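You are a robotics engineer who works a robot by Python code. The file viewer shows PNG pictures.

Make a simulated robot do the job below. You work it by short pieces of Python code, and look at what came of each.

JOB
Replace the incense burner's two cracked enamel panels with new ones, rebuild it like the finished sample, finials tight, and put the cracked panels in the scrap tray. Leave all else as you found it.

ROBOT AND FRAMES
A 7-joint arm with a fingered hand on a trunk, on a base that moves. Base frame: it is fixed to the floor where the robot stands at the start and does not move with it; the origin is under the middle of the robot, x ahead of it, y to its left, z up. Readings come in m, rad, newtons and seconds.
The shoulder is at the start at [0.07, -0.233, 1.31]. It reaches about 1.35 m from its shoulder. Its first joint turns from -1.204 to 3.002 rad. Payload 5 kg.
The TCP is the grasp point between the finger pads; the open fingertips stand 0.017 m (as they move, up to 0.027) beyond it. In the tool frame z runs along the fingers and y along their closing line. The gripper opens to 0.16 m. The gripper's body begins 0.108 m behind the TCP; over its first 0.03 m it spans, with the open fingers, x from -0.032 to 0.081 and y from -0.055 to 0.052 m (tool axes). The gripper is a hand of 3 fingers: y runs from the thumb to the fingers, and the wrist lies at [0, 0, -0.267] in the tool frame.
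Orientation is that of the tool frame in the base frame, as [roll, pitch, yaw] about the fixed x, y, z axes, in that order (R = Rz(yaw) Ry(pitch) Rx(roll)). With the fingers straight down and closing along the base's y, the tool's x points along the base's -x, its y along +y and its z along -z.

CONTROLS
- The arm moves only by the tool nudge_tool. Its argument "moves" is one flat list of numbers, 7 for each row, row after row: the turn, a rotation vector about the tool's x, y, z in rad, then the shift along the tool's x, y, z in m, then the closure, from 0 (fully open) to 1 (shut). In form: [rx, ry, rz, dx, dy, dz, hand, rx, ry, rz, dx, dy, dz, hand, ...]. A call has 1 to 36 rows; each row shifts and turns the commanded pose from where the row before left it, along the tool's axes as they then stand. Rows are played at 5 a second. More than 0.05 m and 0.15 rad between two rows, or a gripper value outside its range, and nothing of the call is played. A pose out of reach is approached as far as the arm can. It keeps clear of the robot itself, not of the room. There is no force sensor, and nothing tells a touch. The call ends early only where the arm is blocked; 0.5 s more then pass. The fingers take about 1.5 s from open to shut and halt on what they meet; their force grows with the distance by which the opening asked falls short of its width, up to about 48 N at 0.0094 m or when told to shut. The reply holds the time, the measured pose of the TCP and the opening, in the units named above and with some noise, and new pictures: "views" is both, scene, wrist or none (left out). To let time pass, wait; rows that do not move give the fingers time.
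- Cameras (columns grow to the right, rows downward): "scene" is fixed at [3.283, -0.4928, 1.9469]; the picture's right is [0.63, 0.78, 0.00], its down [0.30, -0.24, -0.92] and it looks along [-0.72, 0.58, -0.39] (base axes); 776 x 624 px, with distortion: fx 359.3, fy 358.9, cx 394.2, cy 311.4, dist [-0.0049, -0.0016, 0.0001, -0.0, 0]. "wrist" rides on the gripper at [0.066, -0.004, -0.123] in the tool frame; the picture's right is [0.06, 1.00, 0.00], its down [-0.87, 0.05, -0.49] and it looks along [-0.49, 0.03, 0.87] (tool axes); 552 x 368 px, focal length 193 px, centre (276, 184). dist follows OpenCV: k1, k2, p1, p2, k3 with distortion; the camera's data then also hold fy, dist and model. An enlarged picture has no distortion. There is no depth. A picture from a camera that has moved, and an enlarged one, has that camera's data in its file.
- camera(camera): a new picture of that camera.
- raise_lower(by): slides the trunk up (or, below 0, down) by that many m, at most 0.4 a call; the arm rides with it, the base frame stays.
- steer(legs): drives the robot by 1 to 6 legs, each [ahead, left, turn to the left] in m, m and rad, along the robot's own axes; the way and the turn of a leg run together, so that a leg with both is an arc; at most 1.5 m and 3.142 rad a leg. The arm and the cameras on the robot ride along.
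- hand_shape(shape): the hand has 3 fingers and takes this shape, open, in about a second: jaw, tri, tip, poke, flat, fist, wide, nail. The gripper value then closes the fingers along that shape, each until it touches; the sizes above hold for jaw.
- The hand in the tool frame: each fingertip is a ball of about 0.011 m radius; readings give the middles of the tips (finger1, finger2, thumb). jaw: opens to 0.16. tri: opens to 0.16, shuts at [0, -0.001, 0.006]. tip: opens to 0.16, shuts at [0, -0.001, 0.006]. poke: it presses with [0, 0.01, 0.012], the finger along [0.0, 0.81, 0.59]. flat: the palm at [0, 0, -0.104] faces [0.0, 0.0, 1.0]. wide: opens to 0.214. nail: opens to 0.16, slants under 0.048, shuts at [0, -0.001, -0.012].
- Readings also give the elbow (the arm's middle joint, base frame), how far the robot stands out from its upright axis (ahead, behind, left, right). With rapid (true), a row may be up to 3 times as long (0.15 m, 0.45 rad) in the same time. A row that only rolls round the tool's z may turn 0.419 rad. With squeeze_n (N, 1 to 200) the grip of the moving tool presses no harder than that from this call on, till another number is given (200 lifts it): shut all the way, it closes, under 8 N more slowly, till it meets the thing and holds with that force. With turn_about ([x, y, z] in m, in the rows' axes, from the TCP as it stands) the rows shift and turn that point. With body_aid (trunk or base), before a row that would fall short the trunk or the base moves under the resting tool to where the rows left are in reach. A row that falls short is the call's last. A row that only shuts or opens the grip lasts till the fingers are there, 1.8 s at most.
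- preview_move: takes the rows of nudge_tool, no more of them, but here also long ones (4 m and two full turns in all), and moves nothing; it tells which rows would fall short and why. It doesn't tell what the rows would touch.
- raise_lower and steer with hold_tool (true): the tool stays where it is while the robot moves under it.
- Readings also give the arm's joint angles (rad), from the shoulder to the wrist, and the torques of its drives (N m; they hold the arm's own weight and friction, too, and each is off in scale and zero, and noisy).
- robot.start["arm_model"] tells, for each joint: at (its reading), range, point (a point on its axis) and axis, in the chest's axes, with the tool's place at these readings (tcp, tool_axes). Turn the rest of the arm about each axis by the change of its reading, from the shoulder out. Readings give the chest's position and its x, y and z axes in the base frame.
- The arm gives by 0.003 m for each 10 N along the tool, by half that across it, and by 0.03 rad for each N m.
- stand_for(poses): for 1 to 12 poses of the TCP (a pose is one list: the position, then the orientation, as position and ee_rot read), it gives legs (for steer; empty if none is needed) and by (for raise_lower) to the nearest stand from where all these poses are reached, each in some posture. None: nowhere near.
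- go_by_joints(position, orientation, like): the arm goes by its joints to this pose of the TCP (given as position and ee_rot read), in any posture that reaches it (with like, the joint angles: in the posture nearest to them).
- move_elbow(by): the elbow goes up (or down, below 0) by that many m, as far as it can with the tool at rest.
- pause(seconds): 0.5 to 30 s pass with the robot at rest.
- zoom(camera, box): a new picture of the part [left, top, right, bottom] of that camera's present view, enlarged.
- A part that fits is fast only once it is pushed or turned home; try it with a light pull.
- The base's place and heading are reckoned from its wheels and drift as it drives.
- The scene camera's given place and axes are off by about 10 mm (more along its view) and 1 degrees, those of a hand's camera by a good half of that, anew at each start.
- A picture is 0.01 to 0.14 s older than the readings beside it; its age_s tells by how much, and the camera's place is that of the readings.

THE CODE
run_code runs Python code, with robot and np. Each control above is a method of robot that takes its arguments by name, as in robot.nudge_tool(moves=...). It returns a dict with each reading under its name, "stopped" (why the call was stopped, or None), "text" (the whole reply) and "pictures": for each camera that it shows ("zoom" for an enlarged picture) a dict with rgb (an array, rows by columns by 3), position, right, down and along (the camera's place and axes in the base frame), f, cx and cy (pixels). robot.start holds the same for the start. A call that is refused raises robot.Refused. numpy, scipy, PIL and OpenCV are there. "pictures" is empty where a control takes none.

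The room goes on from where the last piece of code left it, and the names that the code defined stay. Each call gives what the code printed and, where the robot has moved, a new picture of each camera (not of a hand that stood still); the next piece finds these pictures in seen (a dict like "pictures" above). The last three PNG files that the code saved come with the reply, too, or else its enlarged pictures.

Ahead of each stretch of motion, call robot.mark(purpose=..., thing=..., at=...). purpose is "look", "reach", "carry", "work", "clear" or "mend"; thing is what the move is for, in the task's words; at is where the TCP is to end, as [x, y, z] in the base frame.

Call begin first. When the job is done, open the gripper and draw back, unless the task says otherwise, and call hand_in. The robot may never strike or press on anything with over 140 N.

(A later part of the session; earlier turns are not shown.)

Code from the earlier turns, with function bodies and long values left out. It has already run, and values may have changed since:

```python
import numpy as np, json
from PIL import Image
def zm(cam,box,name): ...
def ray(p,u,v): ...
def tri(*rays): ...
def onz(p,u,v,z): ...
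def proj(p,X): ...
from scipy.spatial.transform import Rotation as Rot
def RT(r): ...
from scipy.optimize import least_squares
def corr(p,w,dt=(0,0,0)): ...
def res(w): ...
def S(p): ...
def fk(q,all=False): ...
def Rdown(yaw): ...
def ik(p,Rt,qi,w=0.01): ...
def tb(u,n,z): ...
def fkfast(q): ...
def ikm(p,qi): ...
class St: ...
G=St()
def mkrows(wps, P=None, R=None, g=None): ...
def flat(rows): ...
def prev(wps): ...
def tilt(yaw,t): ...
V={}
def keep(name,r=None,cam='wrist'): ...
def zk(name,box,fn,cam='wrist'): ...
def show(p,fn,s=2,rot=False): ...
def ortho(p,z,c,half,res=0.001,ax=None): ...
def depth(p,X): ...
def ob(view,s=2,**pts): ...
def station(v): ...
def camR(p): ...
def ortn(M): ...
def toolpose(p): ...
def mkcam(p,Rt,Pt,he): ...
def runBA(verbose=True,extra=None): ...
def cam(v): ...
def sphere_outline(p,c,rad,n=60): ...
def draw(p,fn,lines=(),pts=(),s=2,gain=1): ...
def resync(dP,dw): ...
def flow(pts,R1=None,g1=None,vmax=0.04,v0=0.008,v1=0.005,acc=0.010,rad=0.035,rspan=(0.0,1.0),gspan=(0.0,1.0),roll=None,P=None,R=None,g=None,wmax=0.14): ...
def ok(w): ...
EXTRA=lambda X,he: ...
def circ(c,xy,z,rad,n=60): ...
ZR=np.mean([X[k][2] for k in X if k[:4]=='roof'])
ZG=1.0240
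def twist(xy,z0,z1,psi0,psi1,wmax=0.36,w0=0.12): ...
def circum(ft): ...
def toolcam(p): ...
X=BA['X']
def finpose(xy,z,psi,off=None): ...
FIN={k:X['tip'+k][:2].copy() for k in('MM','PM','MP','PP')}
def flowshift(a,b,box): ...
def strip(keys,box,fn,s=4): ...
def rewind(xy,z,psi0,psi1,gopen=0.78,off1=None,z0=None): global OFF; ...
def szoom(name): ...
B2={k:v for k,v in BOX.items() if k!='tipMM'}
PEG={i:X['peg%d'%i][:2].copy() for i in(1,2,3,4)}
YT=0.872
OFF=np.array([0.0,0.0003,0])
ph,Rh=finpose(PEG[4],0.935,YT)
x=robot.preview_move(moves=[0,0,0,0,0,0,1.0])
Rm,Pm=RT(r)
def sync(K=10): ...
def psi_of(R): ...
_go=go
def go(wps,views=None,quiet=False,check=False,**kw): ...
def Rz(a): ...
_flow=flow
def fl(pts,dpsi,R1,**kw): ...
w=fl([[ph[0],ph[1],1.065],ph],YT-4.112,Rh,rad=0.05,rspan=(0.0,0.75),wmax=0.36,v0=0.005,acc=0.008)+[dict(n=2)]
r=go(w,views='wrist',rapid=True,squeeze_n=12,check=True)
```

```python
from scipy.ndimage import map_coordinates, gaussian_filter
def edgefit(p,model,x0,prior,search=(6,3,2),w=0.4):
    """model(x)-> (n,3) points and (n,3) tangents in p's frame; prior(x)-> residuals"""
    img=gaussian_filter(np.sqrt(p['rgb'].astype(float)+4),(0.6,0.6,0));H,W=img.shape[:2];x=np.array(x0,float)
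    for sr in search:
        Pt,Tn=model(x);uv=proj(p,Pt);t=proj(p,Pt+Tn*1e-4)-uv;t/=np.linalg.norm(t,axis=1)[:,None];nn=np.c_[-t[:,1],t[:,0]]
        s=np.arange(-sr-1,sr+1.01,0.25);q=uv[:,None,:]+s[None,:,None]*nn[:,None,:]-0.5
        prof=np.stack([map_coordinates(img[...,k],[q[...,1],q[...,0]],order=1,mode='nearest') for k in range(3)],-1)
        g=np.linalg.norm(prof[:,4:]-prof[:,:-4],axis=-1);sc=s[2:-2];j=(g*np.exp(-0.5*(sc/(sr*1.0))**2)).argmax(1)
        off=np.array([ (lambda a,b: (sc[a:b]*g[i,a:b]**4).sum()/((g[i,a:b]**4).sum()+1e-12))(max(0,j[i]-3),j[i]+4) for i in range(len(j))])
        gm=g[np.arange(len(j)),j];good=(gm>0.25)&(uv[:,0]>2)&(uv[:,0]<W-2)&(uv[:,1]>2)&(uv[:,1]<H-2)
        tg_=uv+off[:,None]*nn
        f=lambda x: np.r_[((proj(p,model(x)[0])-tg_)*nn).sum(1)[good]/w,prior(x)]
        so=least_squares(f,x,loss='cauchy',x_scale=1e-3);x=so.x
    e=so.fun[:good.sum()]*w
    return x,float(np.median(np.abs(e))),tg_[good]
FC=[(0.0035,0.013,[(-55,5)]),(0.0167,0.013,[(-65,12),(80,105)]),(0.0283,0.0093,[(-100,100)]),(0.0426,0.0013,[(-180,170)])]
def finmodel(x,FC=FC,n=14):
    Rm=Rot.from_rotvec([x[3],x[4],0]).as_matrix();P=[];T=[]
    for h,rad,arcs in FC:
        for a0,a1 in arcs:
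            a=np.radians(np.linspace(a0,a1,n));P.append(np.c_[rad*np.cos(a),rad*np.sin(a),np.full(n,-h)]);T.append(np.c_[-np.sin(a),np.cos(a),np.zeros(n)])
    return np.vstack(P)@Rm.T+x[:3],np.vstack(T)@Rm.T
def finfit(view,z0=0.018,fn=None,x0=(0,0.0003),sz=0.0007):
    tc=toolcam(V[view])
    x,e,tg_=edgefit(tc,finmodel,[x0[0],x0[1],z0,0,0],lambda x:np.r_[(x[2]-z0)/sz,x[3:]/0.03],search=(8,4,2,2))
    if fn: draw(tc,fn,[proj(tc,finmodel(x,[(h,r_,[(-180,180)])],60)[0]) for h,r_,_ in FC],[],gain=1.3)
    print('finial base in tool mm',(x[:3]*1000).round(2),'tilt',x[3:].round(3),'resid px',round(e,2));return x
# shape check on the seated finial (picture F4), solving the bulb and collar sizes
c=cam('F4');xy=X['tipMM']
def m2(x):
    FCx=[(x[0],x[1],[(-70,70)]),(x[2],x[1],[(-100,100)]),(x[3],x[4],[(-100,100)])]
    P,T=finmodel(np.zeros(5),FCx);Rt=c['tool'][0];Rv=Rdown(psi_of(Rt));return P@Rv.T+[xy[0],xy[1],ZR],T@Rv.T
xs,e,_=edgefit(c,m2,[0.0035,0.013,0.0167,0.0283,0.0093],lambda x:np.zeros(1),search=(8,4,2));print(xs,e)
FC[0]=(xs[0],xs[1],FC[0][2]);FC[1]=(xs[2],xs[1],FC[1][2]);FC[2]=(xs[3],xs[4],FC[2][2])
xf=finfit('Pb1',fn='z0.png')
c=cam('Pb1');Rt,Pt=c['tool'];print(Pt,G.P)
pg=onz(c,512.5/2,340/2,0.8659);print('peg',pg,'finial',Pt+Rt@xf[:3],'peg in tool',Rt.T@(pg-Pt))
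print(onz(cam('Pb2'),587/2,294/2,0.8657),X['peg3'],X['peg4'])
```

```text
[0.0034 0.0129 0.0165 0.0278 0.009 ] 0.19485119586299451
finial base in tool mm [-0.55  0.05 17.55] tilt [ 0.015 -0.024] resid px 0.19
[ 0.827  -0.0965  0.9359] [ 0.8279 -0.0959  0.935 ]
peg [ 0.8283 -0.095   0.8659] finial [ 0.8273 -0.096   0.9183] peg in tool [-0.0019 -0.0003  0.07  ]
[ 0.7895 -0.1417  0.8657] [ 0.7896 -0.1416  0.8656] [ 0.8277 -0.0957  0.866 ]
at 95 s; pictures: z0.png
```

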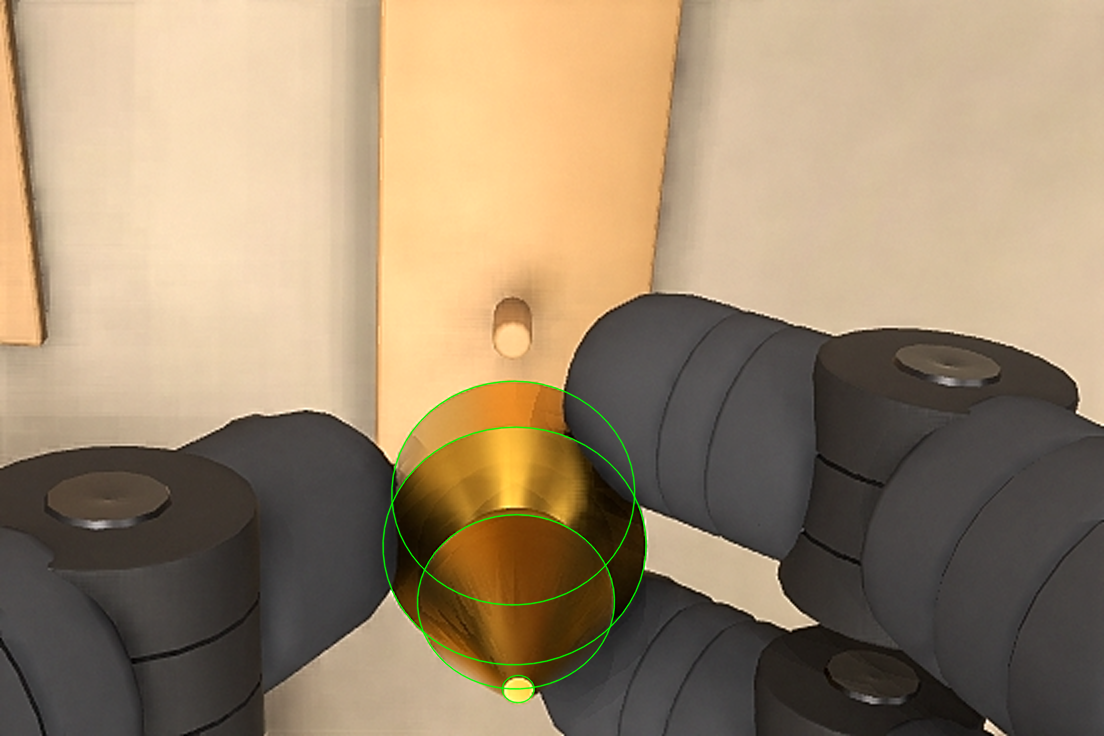

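```python
pp=G.P+[0.0007,0.0007,0];pp[2]=0.8775
r=go(flow([pp+[0,0,0.012],pp],vmax=0.02,v0=0.006,v1=0.002,acc=0.003)+[dict(n=1)],views='wrist');print(r['fingertips'],r['joint torques']);keep('Pc',r)
zk('Pc1',[206,100,356,200],None);xf2=finfit('Pc1',fn='z0.png')
```

```text
t 96.5 pos [ 0.8273 -0.0947  0.8773] err mm [-1.3  0.5 -0.2] rot err [ 0.004  0.001 -0.001] w 0.0166 q [-0.351, 1.943, -0.131, 2.25, -0.969, -0.023, -0.101]
[[0.0147, 0.0142, 0.0054], [-0.0158, 0.0136, 0.0064], [0.0, -0.0212, 0.004]] [19.45, 37.02, 13.29, 0.11, -0.13, -0.31, 0.18]
finial base in tool mm [-0.46  0.02 17.4 ] tilt [ 0.016 -0.023] resid px 0.2
at 97 s; pictures: scene, wrist, z0.png
```

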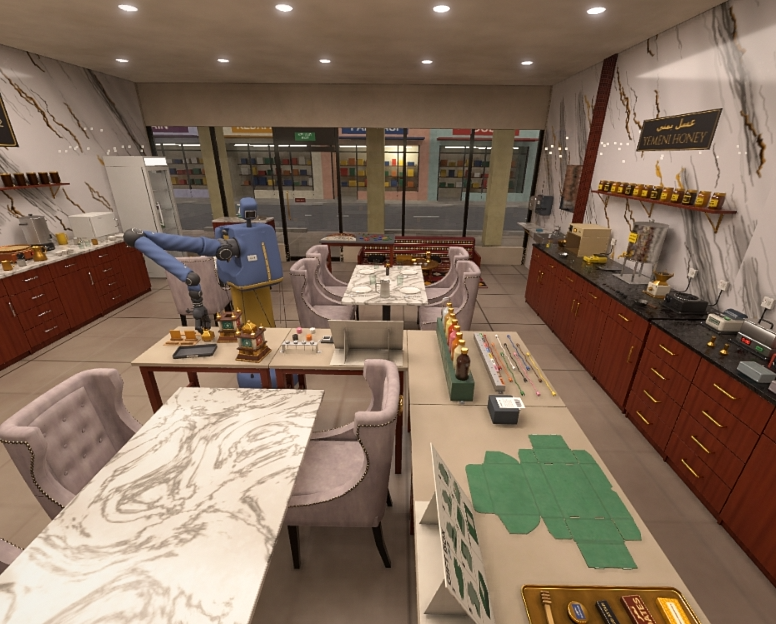

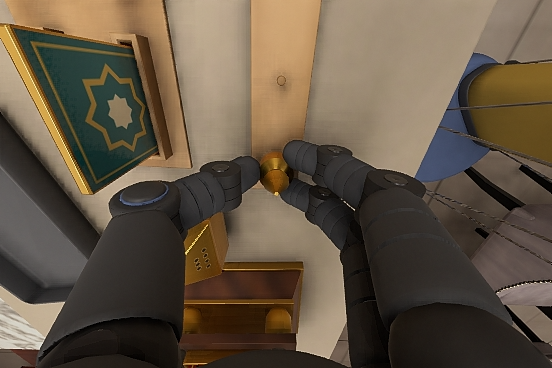

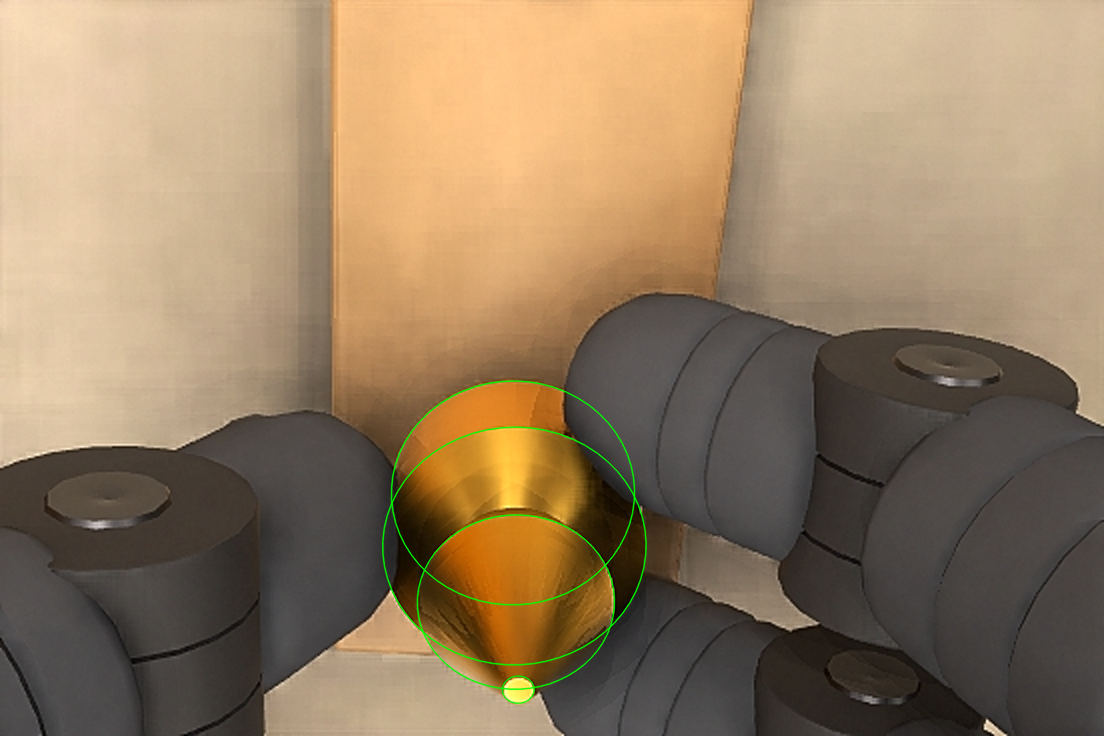

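```python
def release_and_hover(k,zset,psi_h=-1.65,gopen=0.78):
    pp=G.P.copy();pp[2]=zset
    go([dict(p=pp,n=1),dict(n=1)],quiet=True)
    robot.mark(purpose='clear',thing='finial',at=(pp+[0,0,0.05]).tolist())
    go([dict(g=gopen,n=1)],quiet=True)
    pic=zk('tmp',[206,100,356,200],None)
    ph,Rh=finpose(FIN[k],1.075,psi_h,np.array([-0.0003,0.0012,0]))
    robot.mark(purpose='reach',thing='finial',at=[*FIN[k],ZG])
    w=fl([[pp[0],pp[1],1.115],[ph[0],ph[1],1.115],ph],psi_h-YT,Rh,rad=[0.07,0.035],rspan=(0.2,0.92),wmax=0.36,v0=0.008,acc=0.010)+[dict(n=1)]
    r=go(w,views='wrist',rapid=True,check=True);return pic,r
pic,r=release_and_hover('PM',0.8742);V['rel4']=pic
xf3=finfit('rel4',z0=0.0185,fn='z0.png',sz=0.003)
keep('Ha',r);show(zk('Ha1',[130,20,430,220],None),'z1.png')
V['S_ha']=zm('scene',[185,305,245,350],'z2.png')
```

```text
t 101.6 pos [ 0.9925 -0.0222  1.0758] err mm [ 0.4 -0.4  0.8] rot err [0.004 0.005 0.   ] w 0.0366 q [-0.476, 2.248, 0.309, 2.049, -1.054, 0.398, 2.555]
finial base in tool mm [-0.29  0.01 18.04] tilt [ 0.003 -0.008] resid px 0.19
at 102 s; pictures: scene, wrist, z0.png, z1.png, z2.png
```

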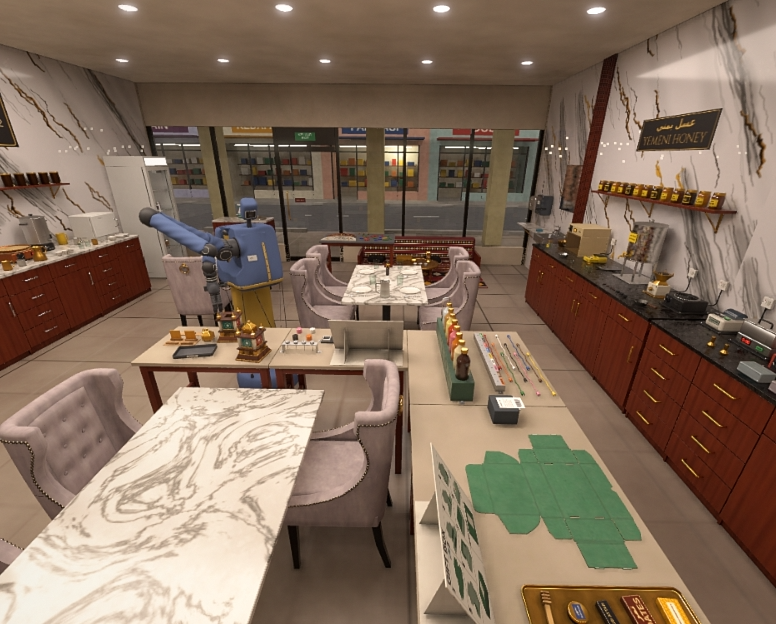

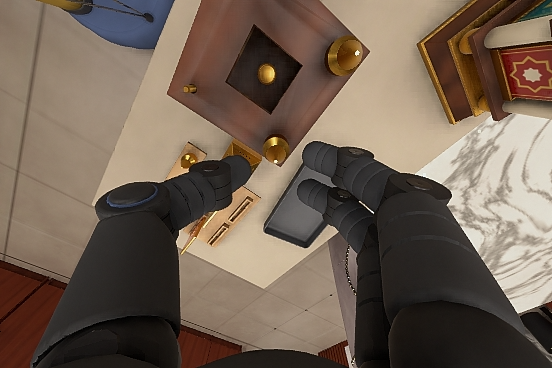

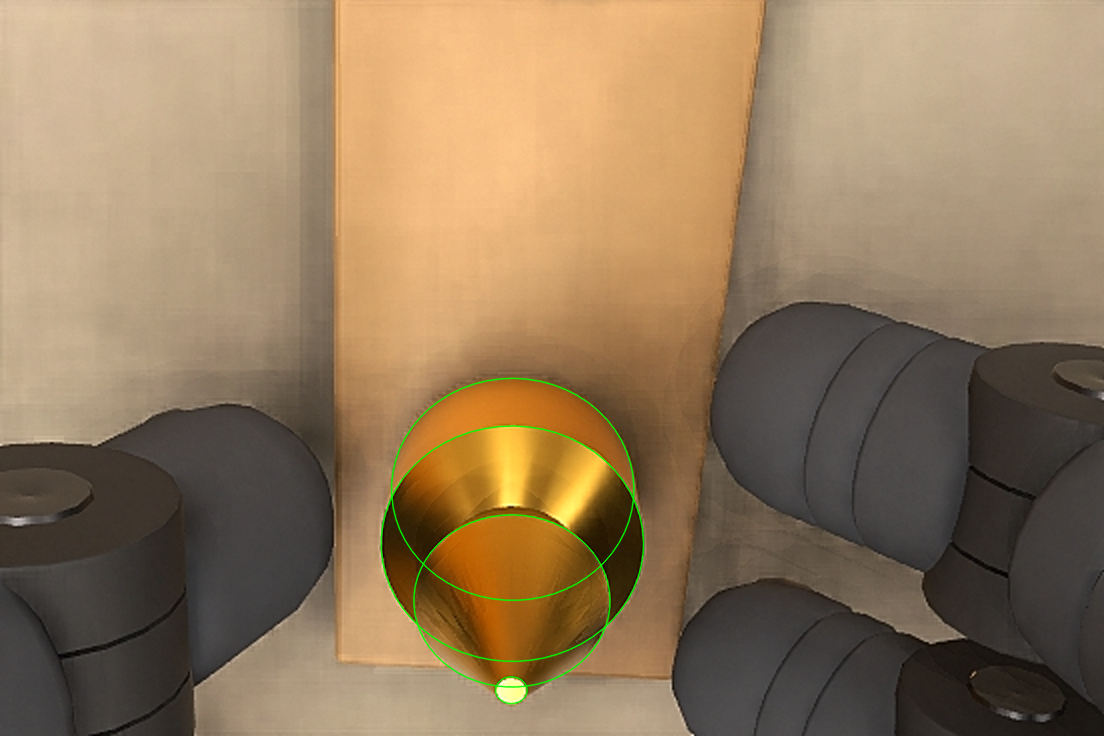

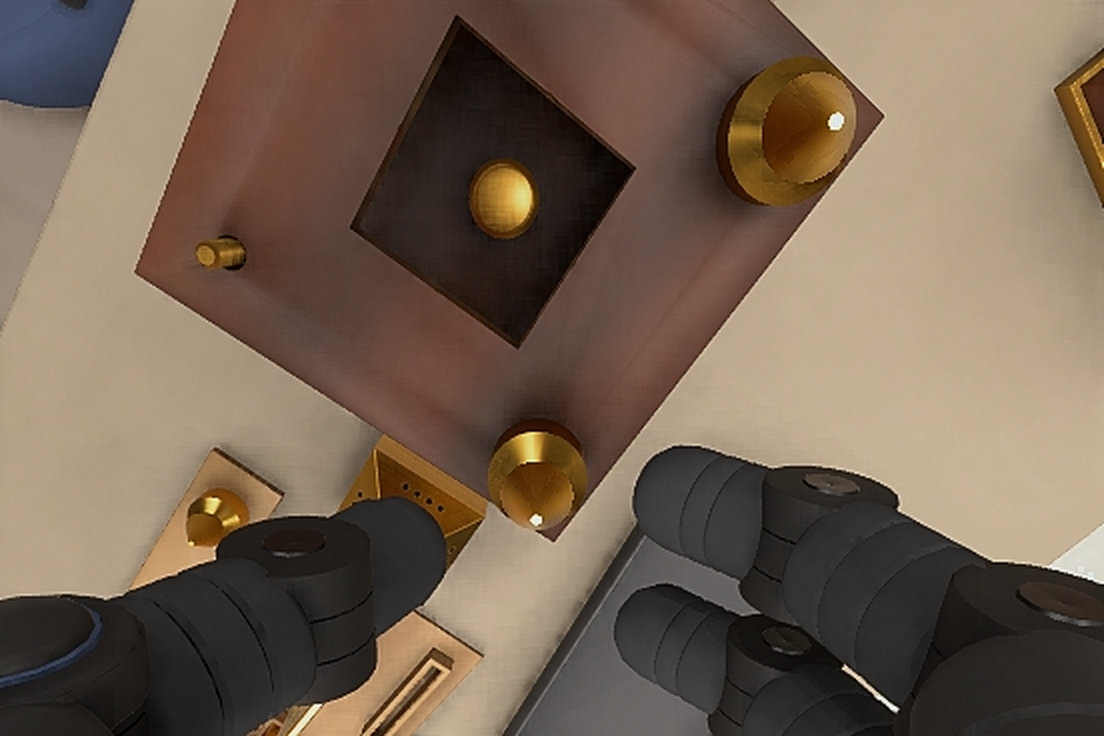

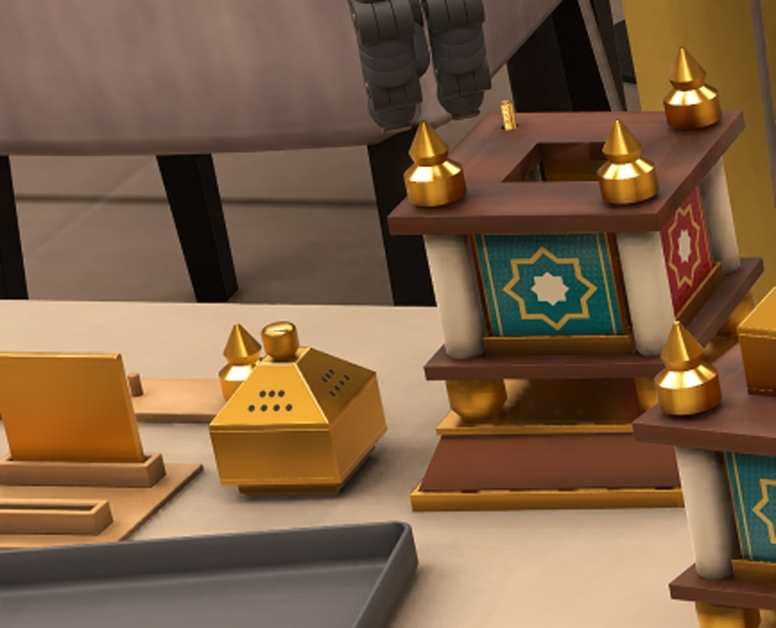

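```python
c=cam('Ha1');print(onz(c,537/2,520/2,1.0481),FIN['PM'],onz(c,836/2,121/2,1.0481),FIN['PP'],'stud',onz(c,207/2,255/2,1.0195),FIN['MM'])
OFF0=np.array([-0.0003,0.0010,0]);PITCH=0.001
TIPBOX=dict(MM=(290,150,312,200),PM=(205,238,228,285),MP=(512,150,536,200),PP=(434,236,458,282))
def descend(k,psi0):
    global OFF;OFF=OFF0.copy()
    p1,R1=finpose(FIN[k],ZG,psi0)
    return go(flow([p1],R1=R1,g1=0.78,vmax=0.02,v0=0.008,v1=0.003,acc=0.006,rspan=(0,0.75))+[dict(n=1)],check=True)
def stroke(k,i,psi0,psi1,sq=15,pull=0.0):
    z0=ZG+i*abs(psi1-psi0)/(2*np.pi)*PITCH;z1=z0+abs(psi1-psi0)/(2*np.pi)*PITCH
    r=go([dict(g=1.0,n=1)],squeeze_n=sq,quiet=True);c0=circum(r['fingertips'])
    r=go(twist(FIN[k],z0,z1+pull,psi0,psi1,wmax=0.40),rapid=True,quiet=True)
    print('stroke',i,'t',r['t'],'err',((np.array(r['position'])-G.P)*1000).round(1),'q7',r['joint angles'][6],'centre',(c0[0]*1000).round(1),(circum(r['fingertips'])[0]*1000).round(1),round(circum(r['fingertips'])[1]*1000,1),'tq',r['joint torques'])
    return z1
def back(k,z,psi0,psi1):
    go([dict(g=0.78,n=1)],quiet=True)
    r=go(twist(FIN[k],z,z,psi1,psi0,wmax=0.43,w0=0.2),rapid=True,quiet=True);return r
k='PM';P0,P1=-1.95,3.77
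descend(k,P0);szoom('S_a0')
robot.mark(purpose='work',thing='finial',at=[*FIN[k],ZG+0.005])
z=stroke(k,0,P0,P1,sq=20);r=back(k,z,P0,P1);szoom('S_a1')
print('rise px',flowshift(V['S_a0'],V['S_a1'],TIPBOX[k]),[tuple(float(a) for a in flowshift(V['S_z1'],V['S_a1'],B2[b])[:2]) for b in('star','foot','deckR')])
strip(['S_a0','S_a1'],(150,200,300,370),'z2.png')
```

```text
[ 0.9928 -0.0225  1.0481] [ 0.9933 -0.0222] [1.0463 0.0524 1.0481] [1.0467 0.0527] stud [0.918  0.0313 1.0195] [0.9183 0.0313]
t 103.2 pos [ 0.9935 -0.0216  1.0247] err mm [ 1.  -0.1  0.7] rot err [0.005 0.001 0.003] w 0.0366 q [-0.565, 2.211, 0.328, 2.054, -1.025, 0.316, 2.861]
stroke 0 t 108.2 err [-3.   0.5 -0.5] q7 -2.794 centre [0.8 1. ] [0.8 1.4] 17.2 tq [31.8, 27.04, 12.46, -10.11, 0.17, -1.6, -0.13]
rise px (np.float64(1.83), np.float64(-4.02), 0.93) [(1.34, -0.06), (0.62, 0.2), (0.18, 0.13)]
at 113 s; pictures: scene, wrist, z2.png
```

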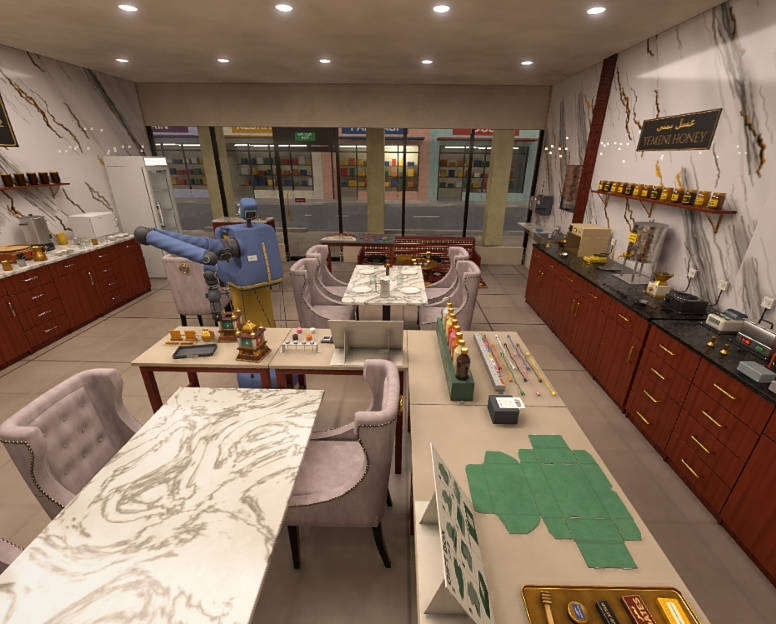

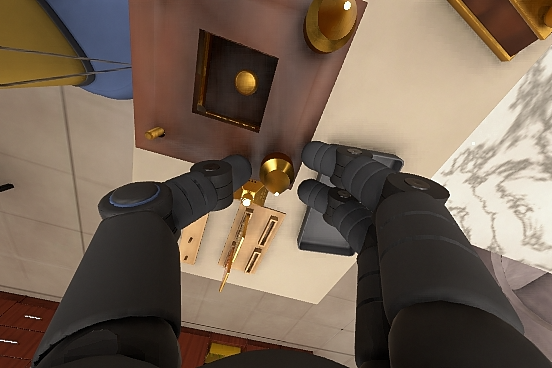

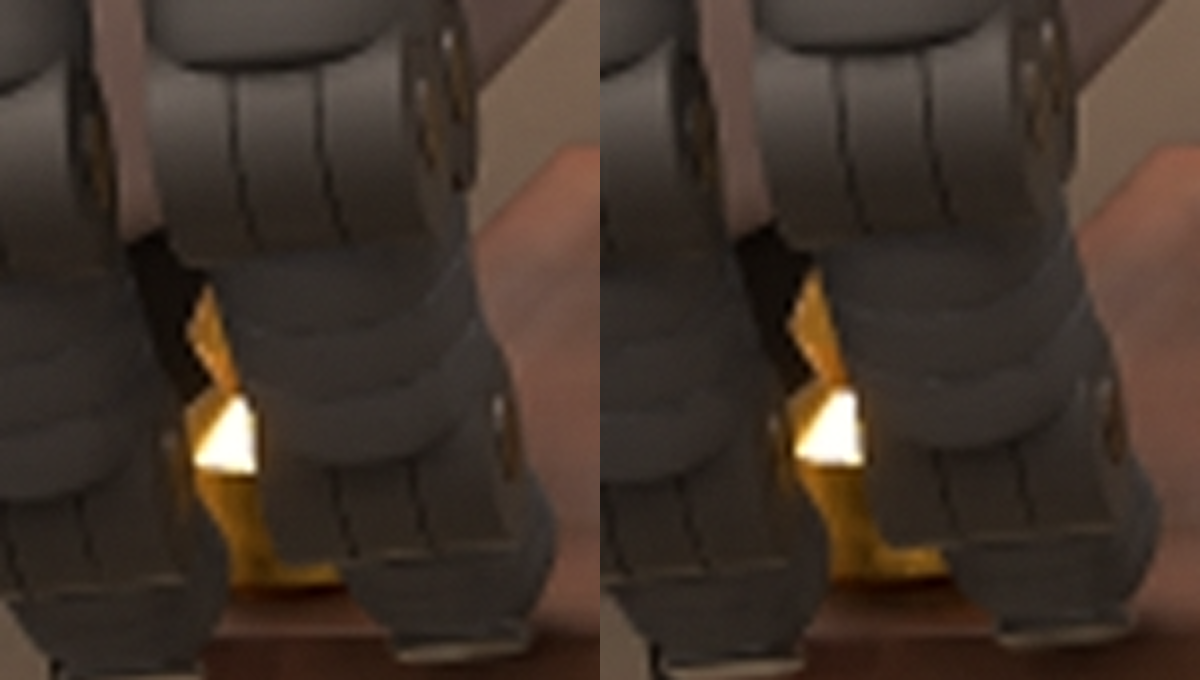

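```python
P1=3.80
def stroke(k,i,psi0,psi1,sq=15,pull=0.0,z0=None):
    dz=(psi1-psi0)/(2*np.pi)*PITCH
    z0=ZG+i*dz if z0 is None else z0;z1=z0+dz
    r=go([dict(g=1.0,n=1)],squeeze_n=sq,quiet=True);c0=circum(r['fingertips'])
    r=go(twist(FIN[k],z0,z1+pull,psi0,psi1,wmax=0.38)+([dict(n=1)] if pull else []),rapid=True,quiet=True)
    print('stroke',i,'t',r['t'],'err',((np.array(r['position'])-G.P)*1000).round(1),'q7',r['joint angles'][6],'centre',(c0[0]*1000).round(1),(circum(r['fingertips'])[0]*1000).round(1),round(circum(r['fingertips'])[1]*1000,1),'tq',r['joint torques'])
    return z1
for i in(1,2,3):
    z=stroke(k,i,P0,P1,sq=10);r=back(k,z,P0,P1);szoom('S_a%d'%(i+1))
    print('  rise px',flowshift(V['S_a%d'%i],V['S_a%d'%(i+1)],(196,290,213,325)),[tuple(float(a) for a in flowshift(V['S_z1'],V['S_a%d'%(i+1)],B2[b])[:2]) for b in('star','foot','deckR')],r['joint angles'])
strip(['S_a1','S_a2','S_a3','S_a4'],(180,240,260,370),'z2.png')
```

```text
stroke 1 t 119.1 err [ 0.6  0.6 -0.8] q7 -2.833 centre [-1.2  0.9] [-1.   0.8] 19.8 tq [32.22, 27.21, 10.74, -8.02, -1.32, -0.58, -0.01]
  rise px (np.float64(-1.34), np.float64(-1.84), 0.98) [(1.34, -0.07), (0.6, 0.19), (0.23, 0.17)] [-0.7, 2.072, 0.595, 2.039, -1.25, 0.257, 2.822]
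stroke 2 t 129.6 err [-0.  -0.6  0.1] q7 -2.829 centre [ 0.8 -0.5] [ 0.7 -0.9] 21.3 tq [33.41, 27.15, 12.59, -6.4, 0.2, -0.34, 0.22]
  rise px (np.float64(-1.49), np.float64(-1.79), 0.96) [(1.31, -0.06), (0.55, 0.21), (0.19, 0.16)] [-0.702, 2.066, 0.599, 2.039, -1.251, 0.255, 2.819]
stroke 3 t 139.9 err [-0.5 -1.6  2.2] q7 -2.833 centre [-0.3 -0.2] [ 0.5 -0.6] 21.3 tq [31.72, 26.28, 11.93, -7.78, 0.36, -0.78, 0.13]
  rise px (np.float64(1.35), np.float64(-2.39), 0.95) [(1.29, -0.04), (0.52, 0.22), (0.2, 0.17)] [-0.688, 2.075, 0.581, 2.039, -1.241, 0.262, 2.819]
at 145 s; pictures: scene, wrist, z2.png
```

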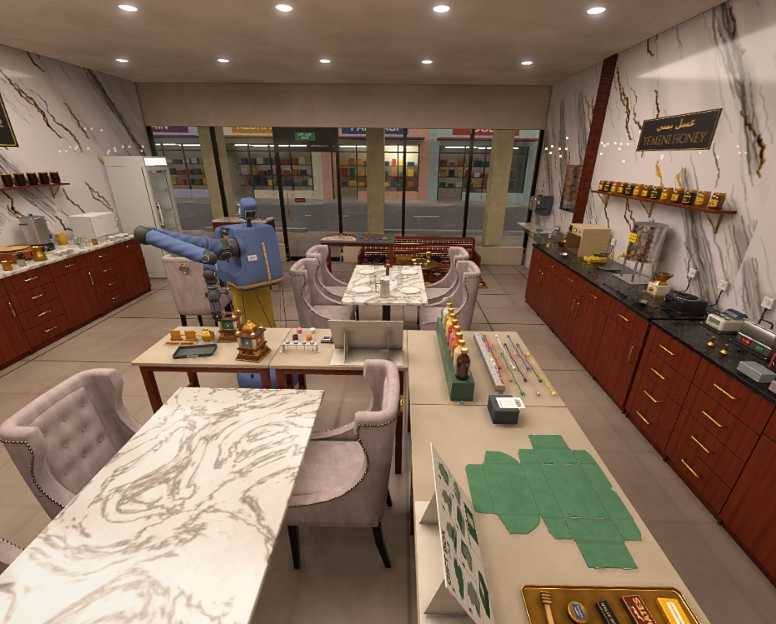

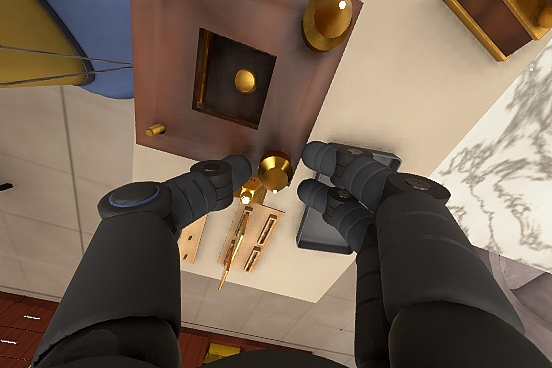

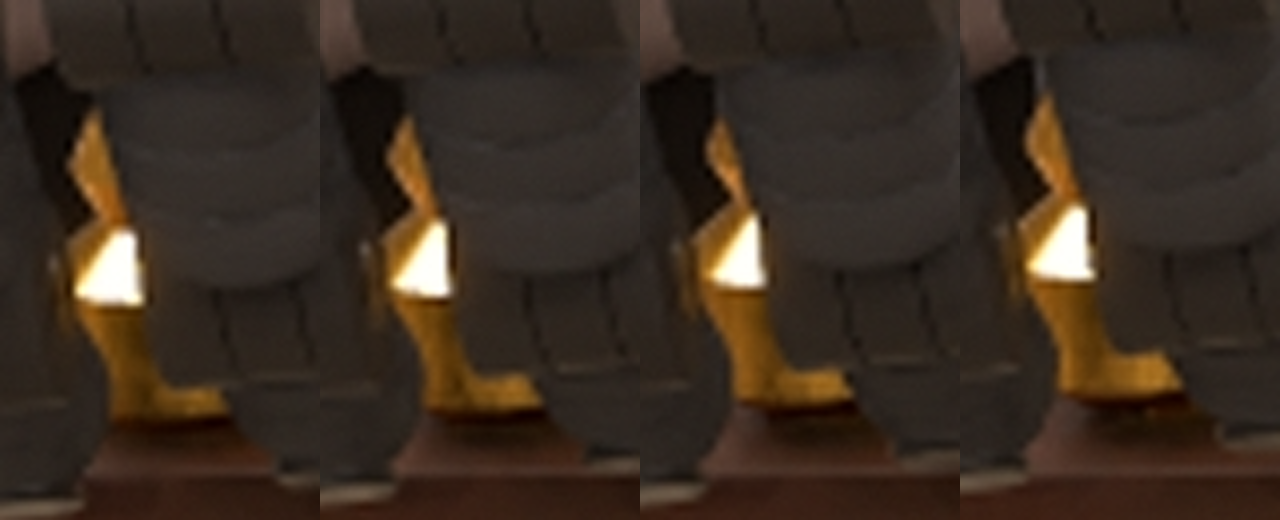

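```python
def laststroke(k,psi0,psi1):
    z=stroke(k,4,psi0,psi1,sq=10,pull=0.0025)
    r=G.last;zk('tmp',[206,100,356,200],None);xf=finfit('tmp',z0=0.018,fn='z0.png',sz=0.002)
    print('hand z',r['position'][2],toolpose(V['tmp'])[1][2],'cmd',G.P[2],'finial base above plate mm',(toolpose(V['tmp'])[1][2]-xf[2]-ZR)*1000)
    szoom('S_last');Image.fromarray(V['S_last']['rgb']).save('z1.png');return xf
xf=laststroke(k,P0,P1)
```

```text
stroke 4 t 150.6 err [-0.7 -2.   1.5] q7 -2.831 centre [ 0.4 -1.6] [ 0.9 -1.6] 21.6 tq [32.35, 26.67, 11.26, -6.53, -0.45, -0.41, 0.24]
finial base in tool mm [ 0.39 -0.5  20.04] tilt [-0.011 -0.023] resid px 0.21
hand z 1.0326 1.032134408464358 cmd 1.0310757046138919 finial base above plate mm 6.549307887601108
at 151 s; pictures: scene, wrist, z0.png, z1.png
```

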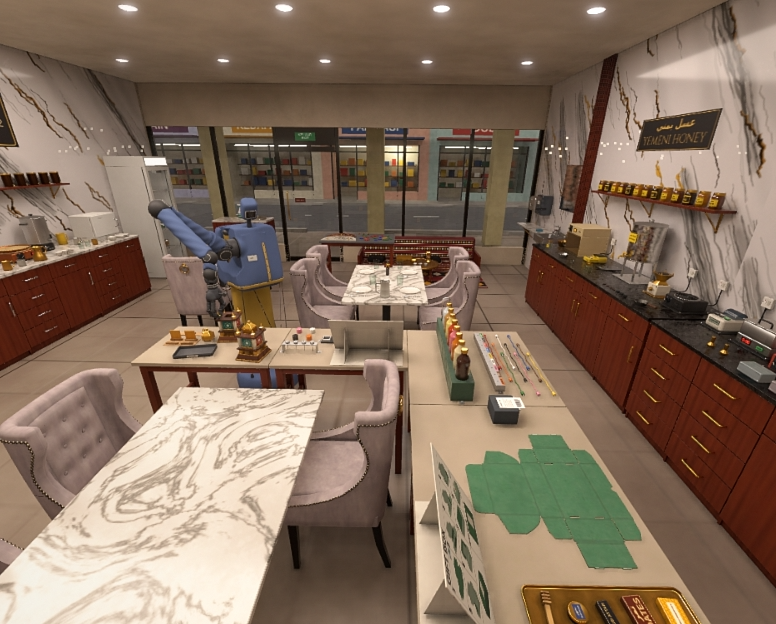

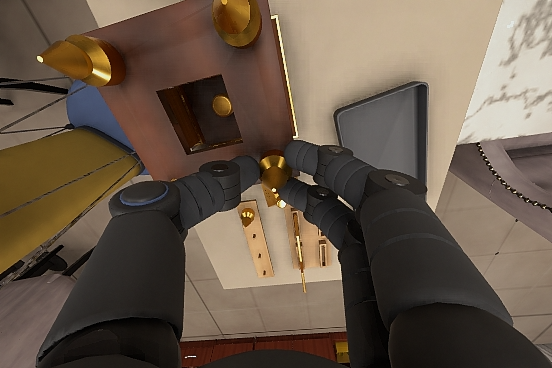

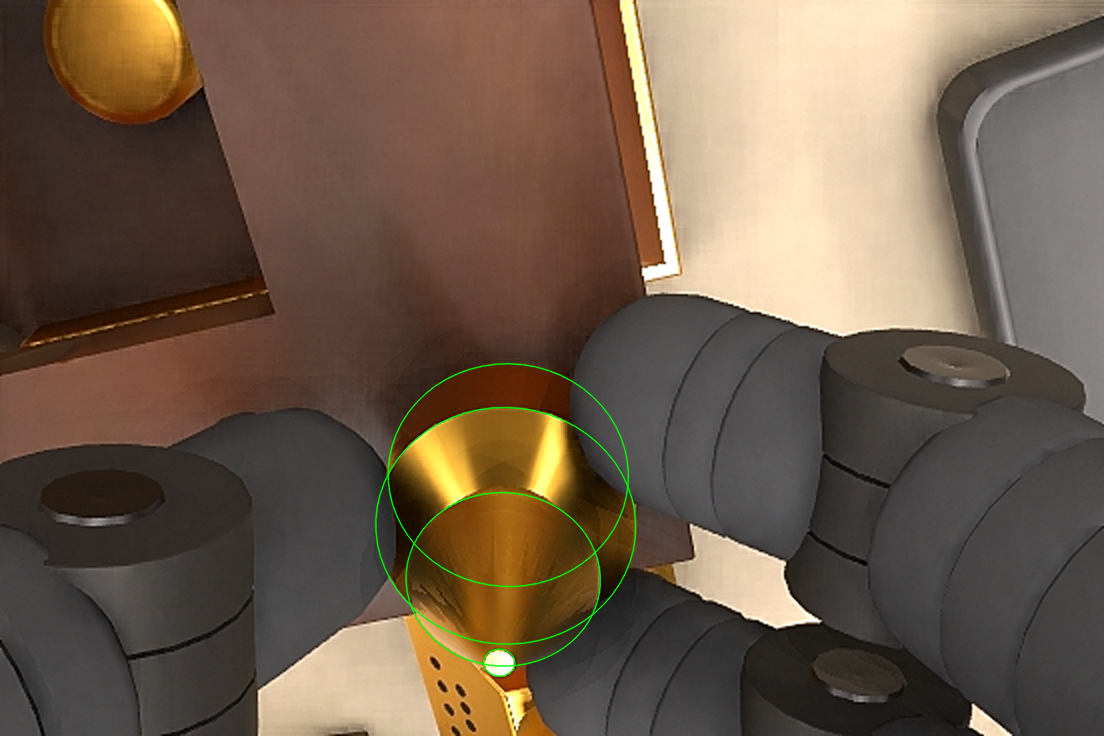

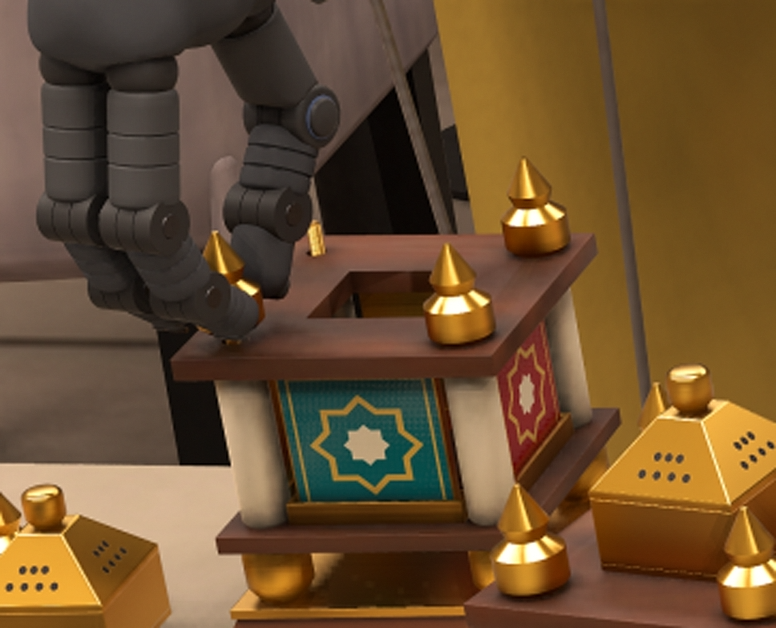

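```python
def to_peg(i,xf,psi_now,zc=1.085):
    ph,Rh=finpose(PEG[i]+np.array([0.0005,0.0005]),0.8659+0.05+xf[2],YT,np.array([xf[0],xf[1],0]))
    robot.mark(purpose='carry',thing='finial',at=[*PEG[i],0.875])
    w=fl([[G.P[0],G.P[1],zc],[ph[0],ph[1],zc-0.01],ph],YT-psi_now,Rh,rad=[0.03,0.05],rspan=(0.12,0.75),wmax=0.36,v0=0.005,acc=0.008)+[dict(n=2)]
    r=go(w,views='wrist',rapid=True,check=True)
    zk('hov',[206,100,356,200],None);x=finfit('hov',z0=xf[2],sz=0.001,x0=xf[:2]);c=cam('hov')
    draw(c,'z0.png',[circ(c,PEG[i],0.8659,0.0026)]+[proj(toolcam(V['hov']),finmodel(x,[(h,r_,[(-180,180)])],60)[0]) for h,r_,_ in FC],[],gain=1.1)
    print('predicted peg',proj(c,[*PEG[i],0.8659])*2);show(V['hov'],'z1.png');return x
xf=to_peg(3,xf,P1)
```

```text
t 154.6 pos [ 0.789  -0.1421  0.9371] err mm [-1.  -1.6  1.2] rot err [-0.001  0.004 -0.   ] w 0.0146 q [0.15, 1.932, -0.487, 2.279, -1.101, 0.066, -0.211]
finial base in tool mm [ 0.96 -0.25 20.3 ] tilt [-0.012  0.008] resid px 0.16
predicted peg [516.0652 331.5357]
at 155 s; pictures: scene, wrist, z0.png, z1.png
```

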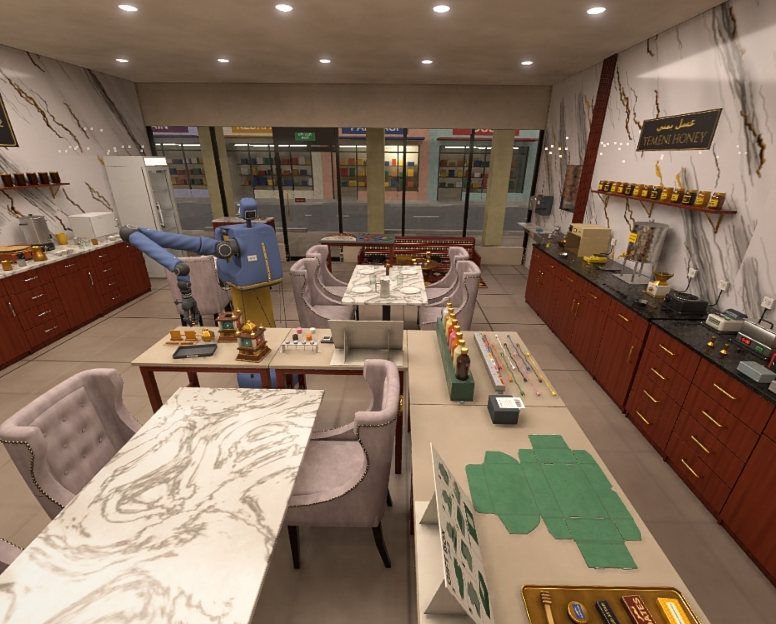

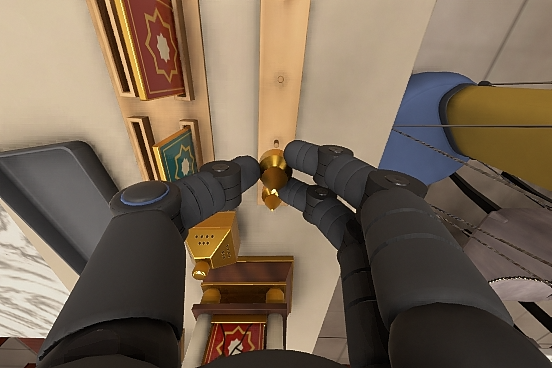

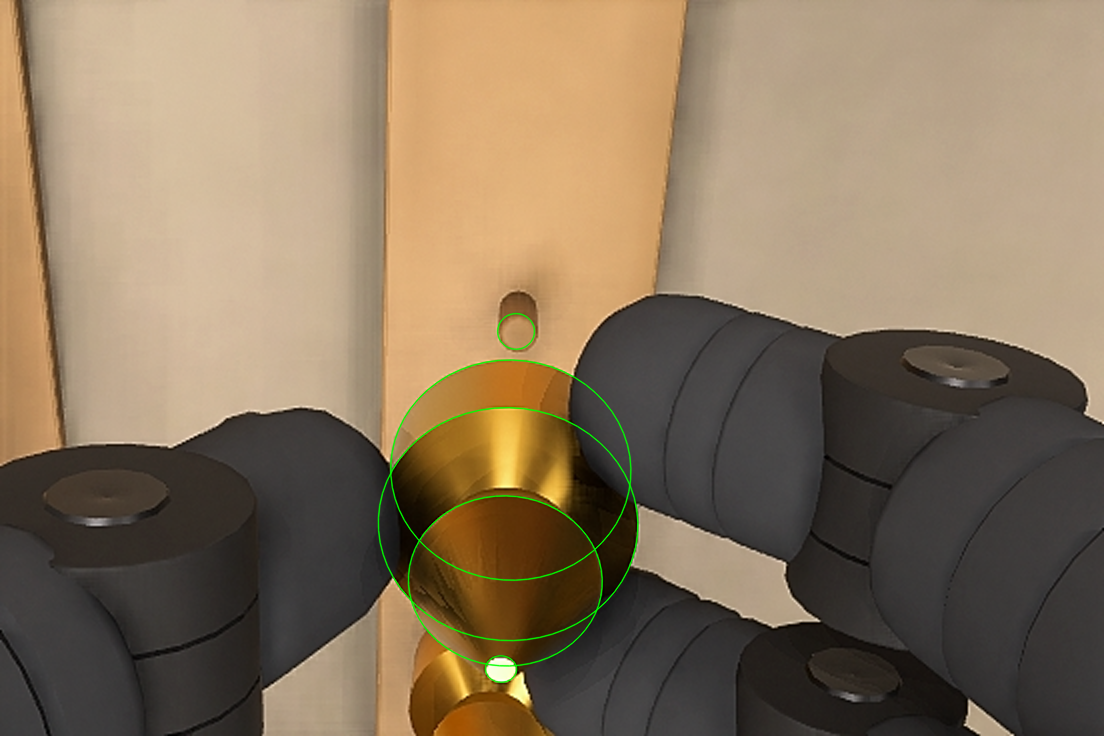

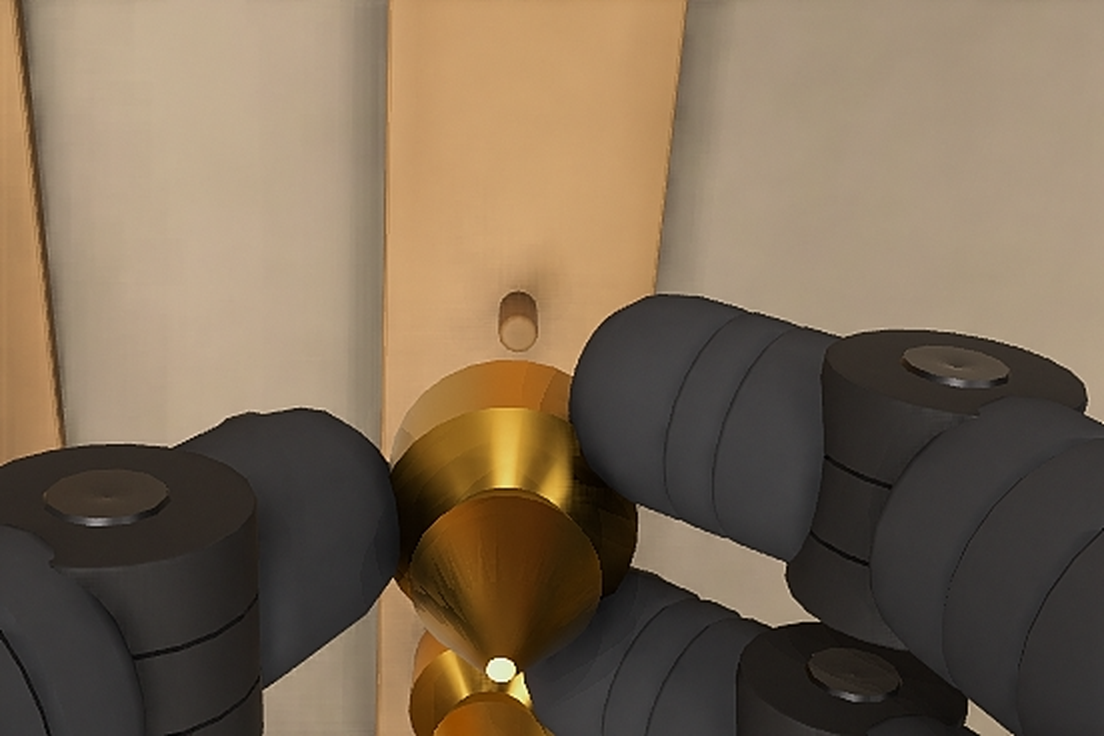

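```python
def insert_peg(uv,xf,view='hov'):
    c=cam(view);Rt,Pt=c['tool'];pg=onz(c,uv[0]/2,uv[1]/2,0.8659);d=pg-(Pt+Rt@xf[:3]);print('correction mm',(d[:2]*1000).round(1))
    pp=G.P+[d[0],d[1],0];pp[2]=0.8558+max(xf[2],0.0175)+0.0015
    r=go(flow([pp+[0,0,0.018],pp],vmax=0.02,v0=0.006,v1=0.002,acc=0.003,rad=0.01)+[dict(n=1)])
    zk('tmp',[206,100,356,200],None);x=finfit('tmp',z0=xf[2],sz=0.002,x0=xf[:2],fn='z0.png');print(r['joint torques']);return x
xf2=insert_peg((518,333),xf)
```

```text
correction mm [0.6 2.2]
t 156.5 pos [ 0.7898 -0.1391  0.8791] err mm [-0.8 -0.8  1.5] rot err [-0.001  0.004 -0.   ] w 0.0146 q [0.093, 1.841, -0.504, 2.248, -1.091, -0.037, -0.232]
finial base in tool mm [ 1.02 -0.29 20.2 ] tilt [-0.011  0.008] resid px 0.18
[13.24, 42.28, 13.03, -0.12, -0.21, -0.11, 0.08]
at 157 s; pictures: scene, wrist, z0.png
```

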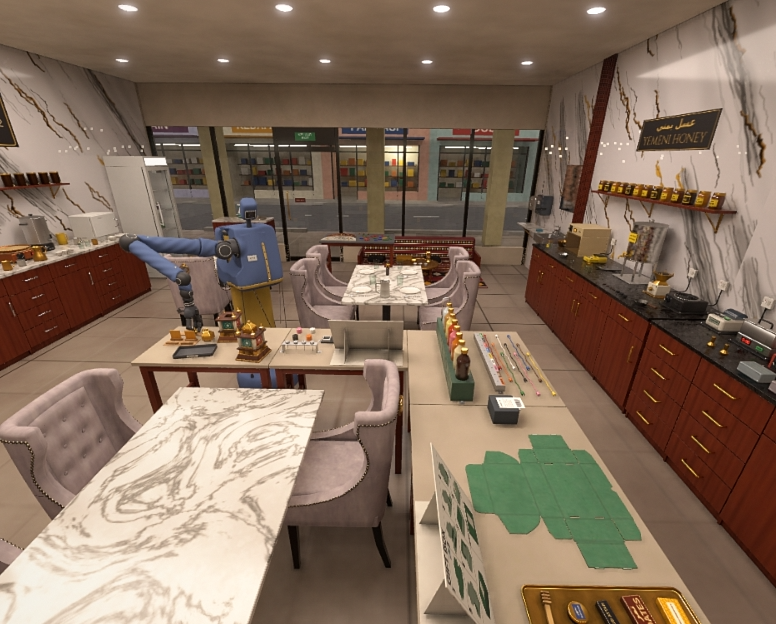

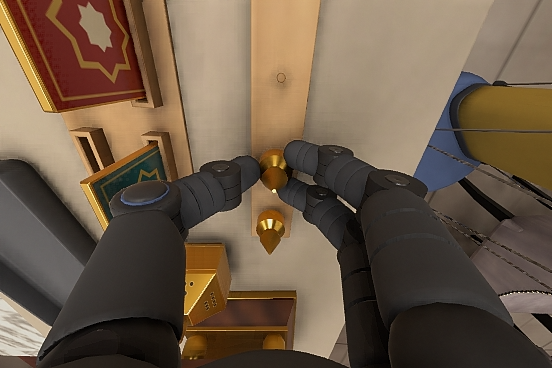

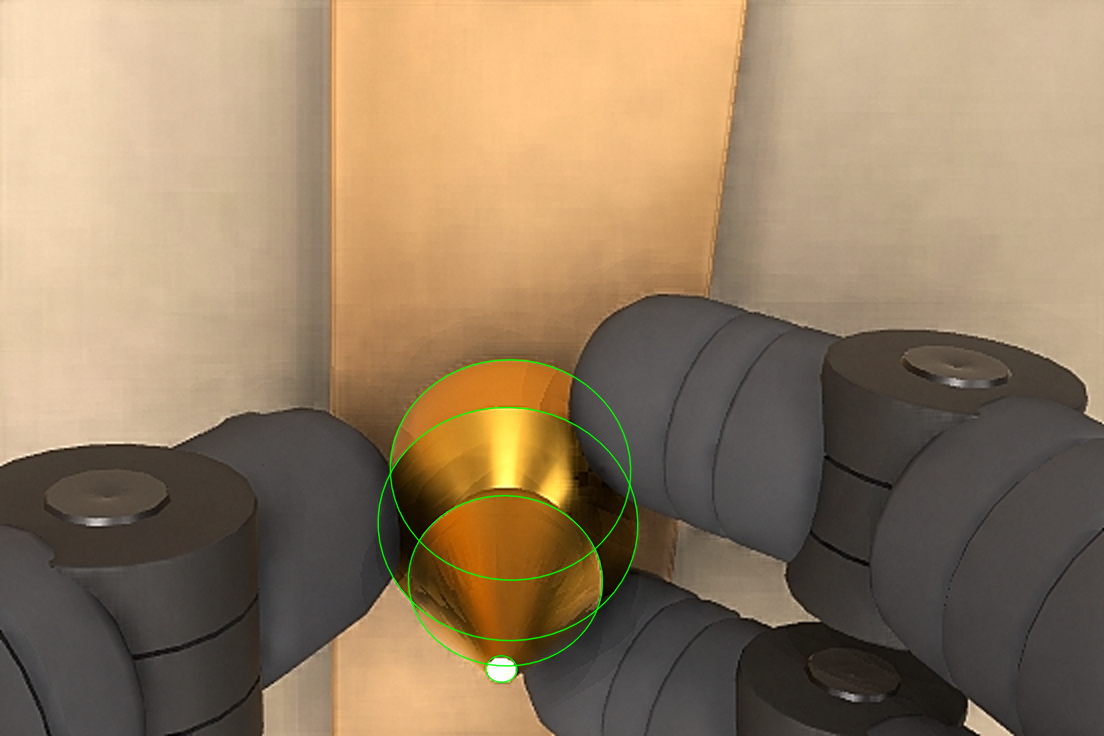

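```python
pic,r=release_and_hover('PP',G.P[2]-0.0015);V['rel3']=pic
xf3=finfit('rel3',z0=0.021,sz=0.003,x0=xf2[:2])
show(zk('Hb1',[130,20,430,220],None),'z1.png');c=cam('Hb1');print({k:proj(c,[*FIN[k],1.0481])*2 for k in FIN})
```

```text
t 162.4 pos [1.0449 0.052  1.0771] err mm [-0.6 -1.1  2.1] rot err [-0.004  0.003  0.001] w 0.0349 q [-0.639, 2.344, 0.489, 1.986, -1.047, 0.417, 2.66]
finial base in tool mm [ 1.14 -0.78 21.84] tilt [ 0.005 -0.009] resid px 0.15
{'MM': array([ 25.3294, 600.0791]), 'PM': array([357.5153, 762.1147]), 'MP': array([153.8102, 261.741 ]), 'PP': array([543.6781, 515.0743])}
at 162 s; pictures: scene, wrist, z1.png
```

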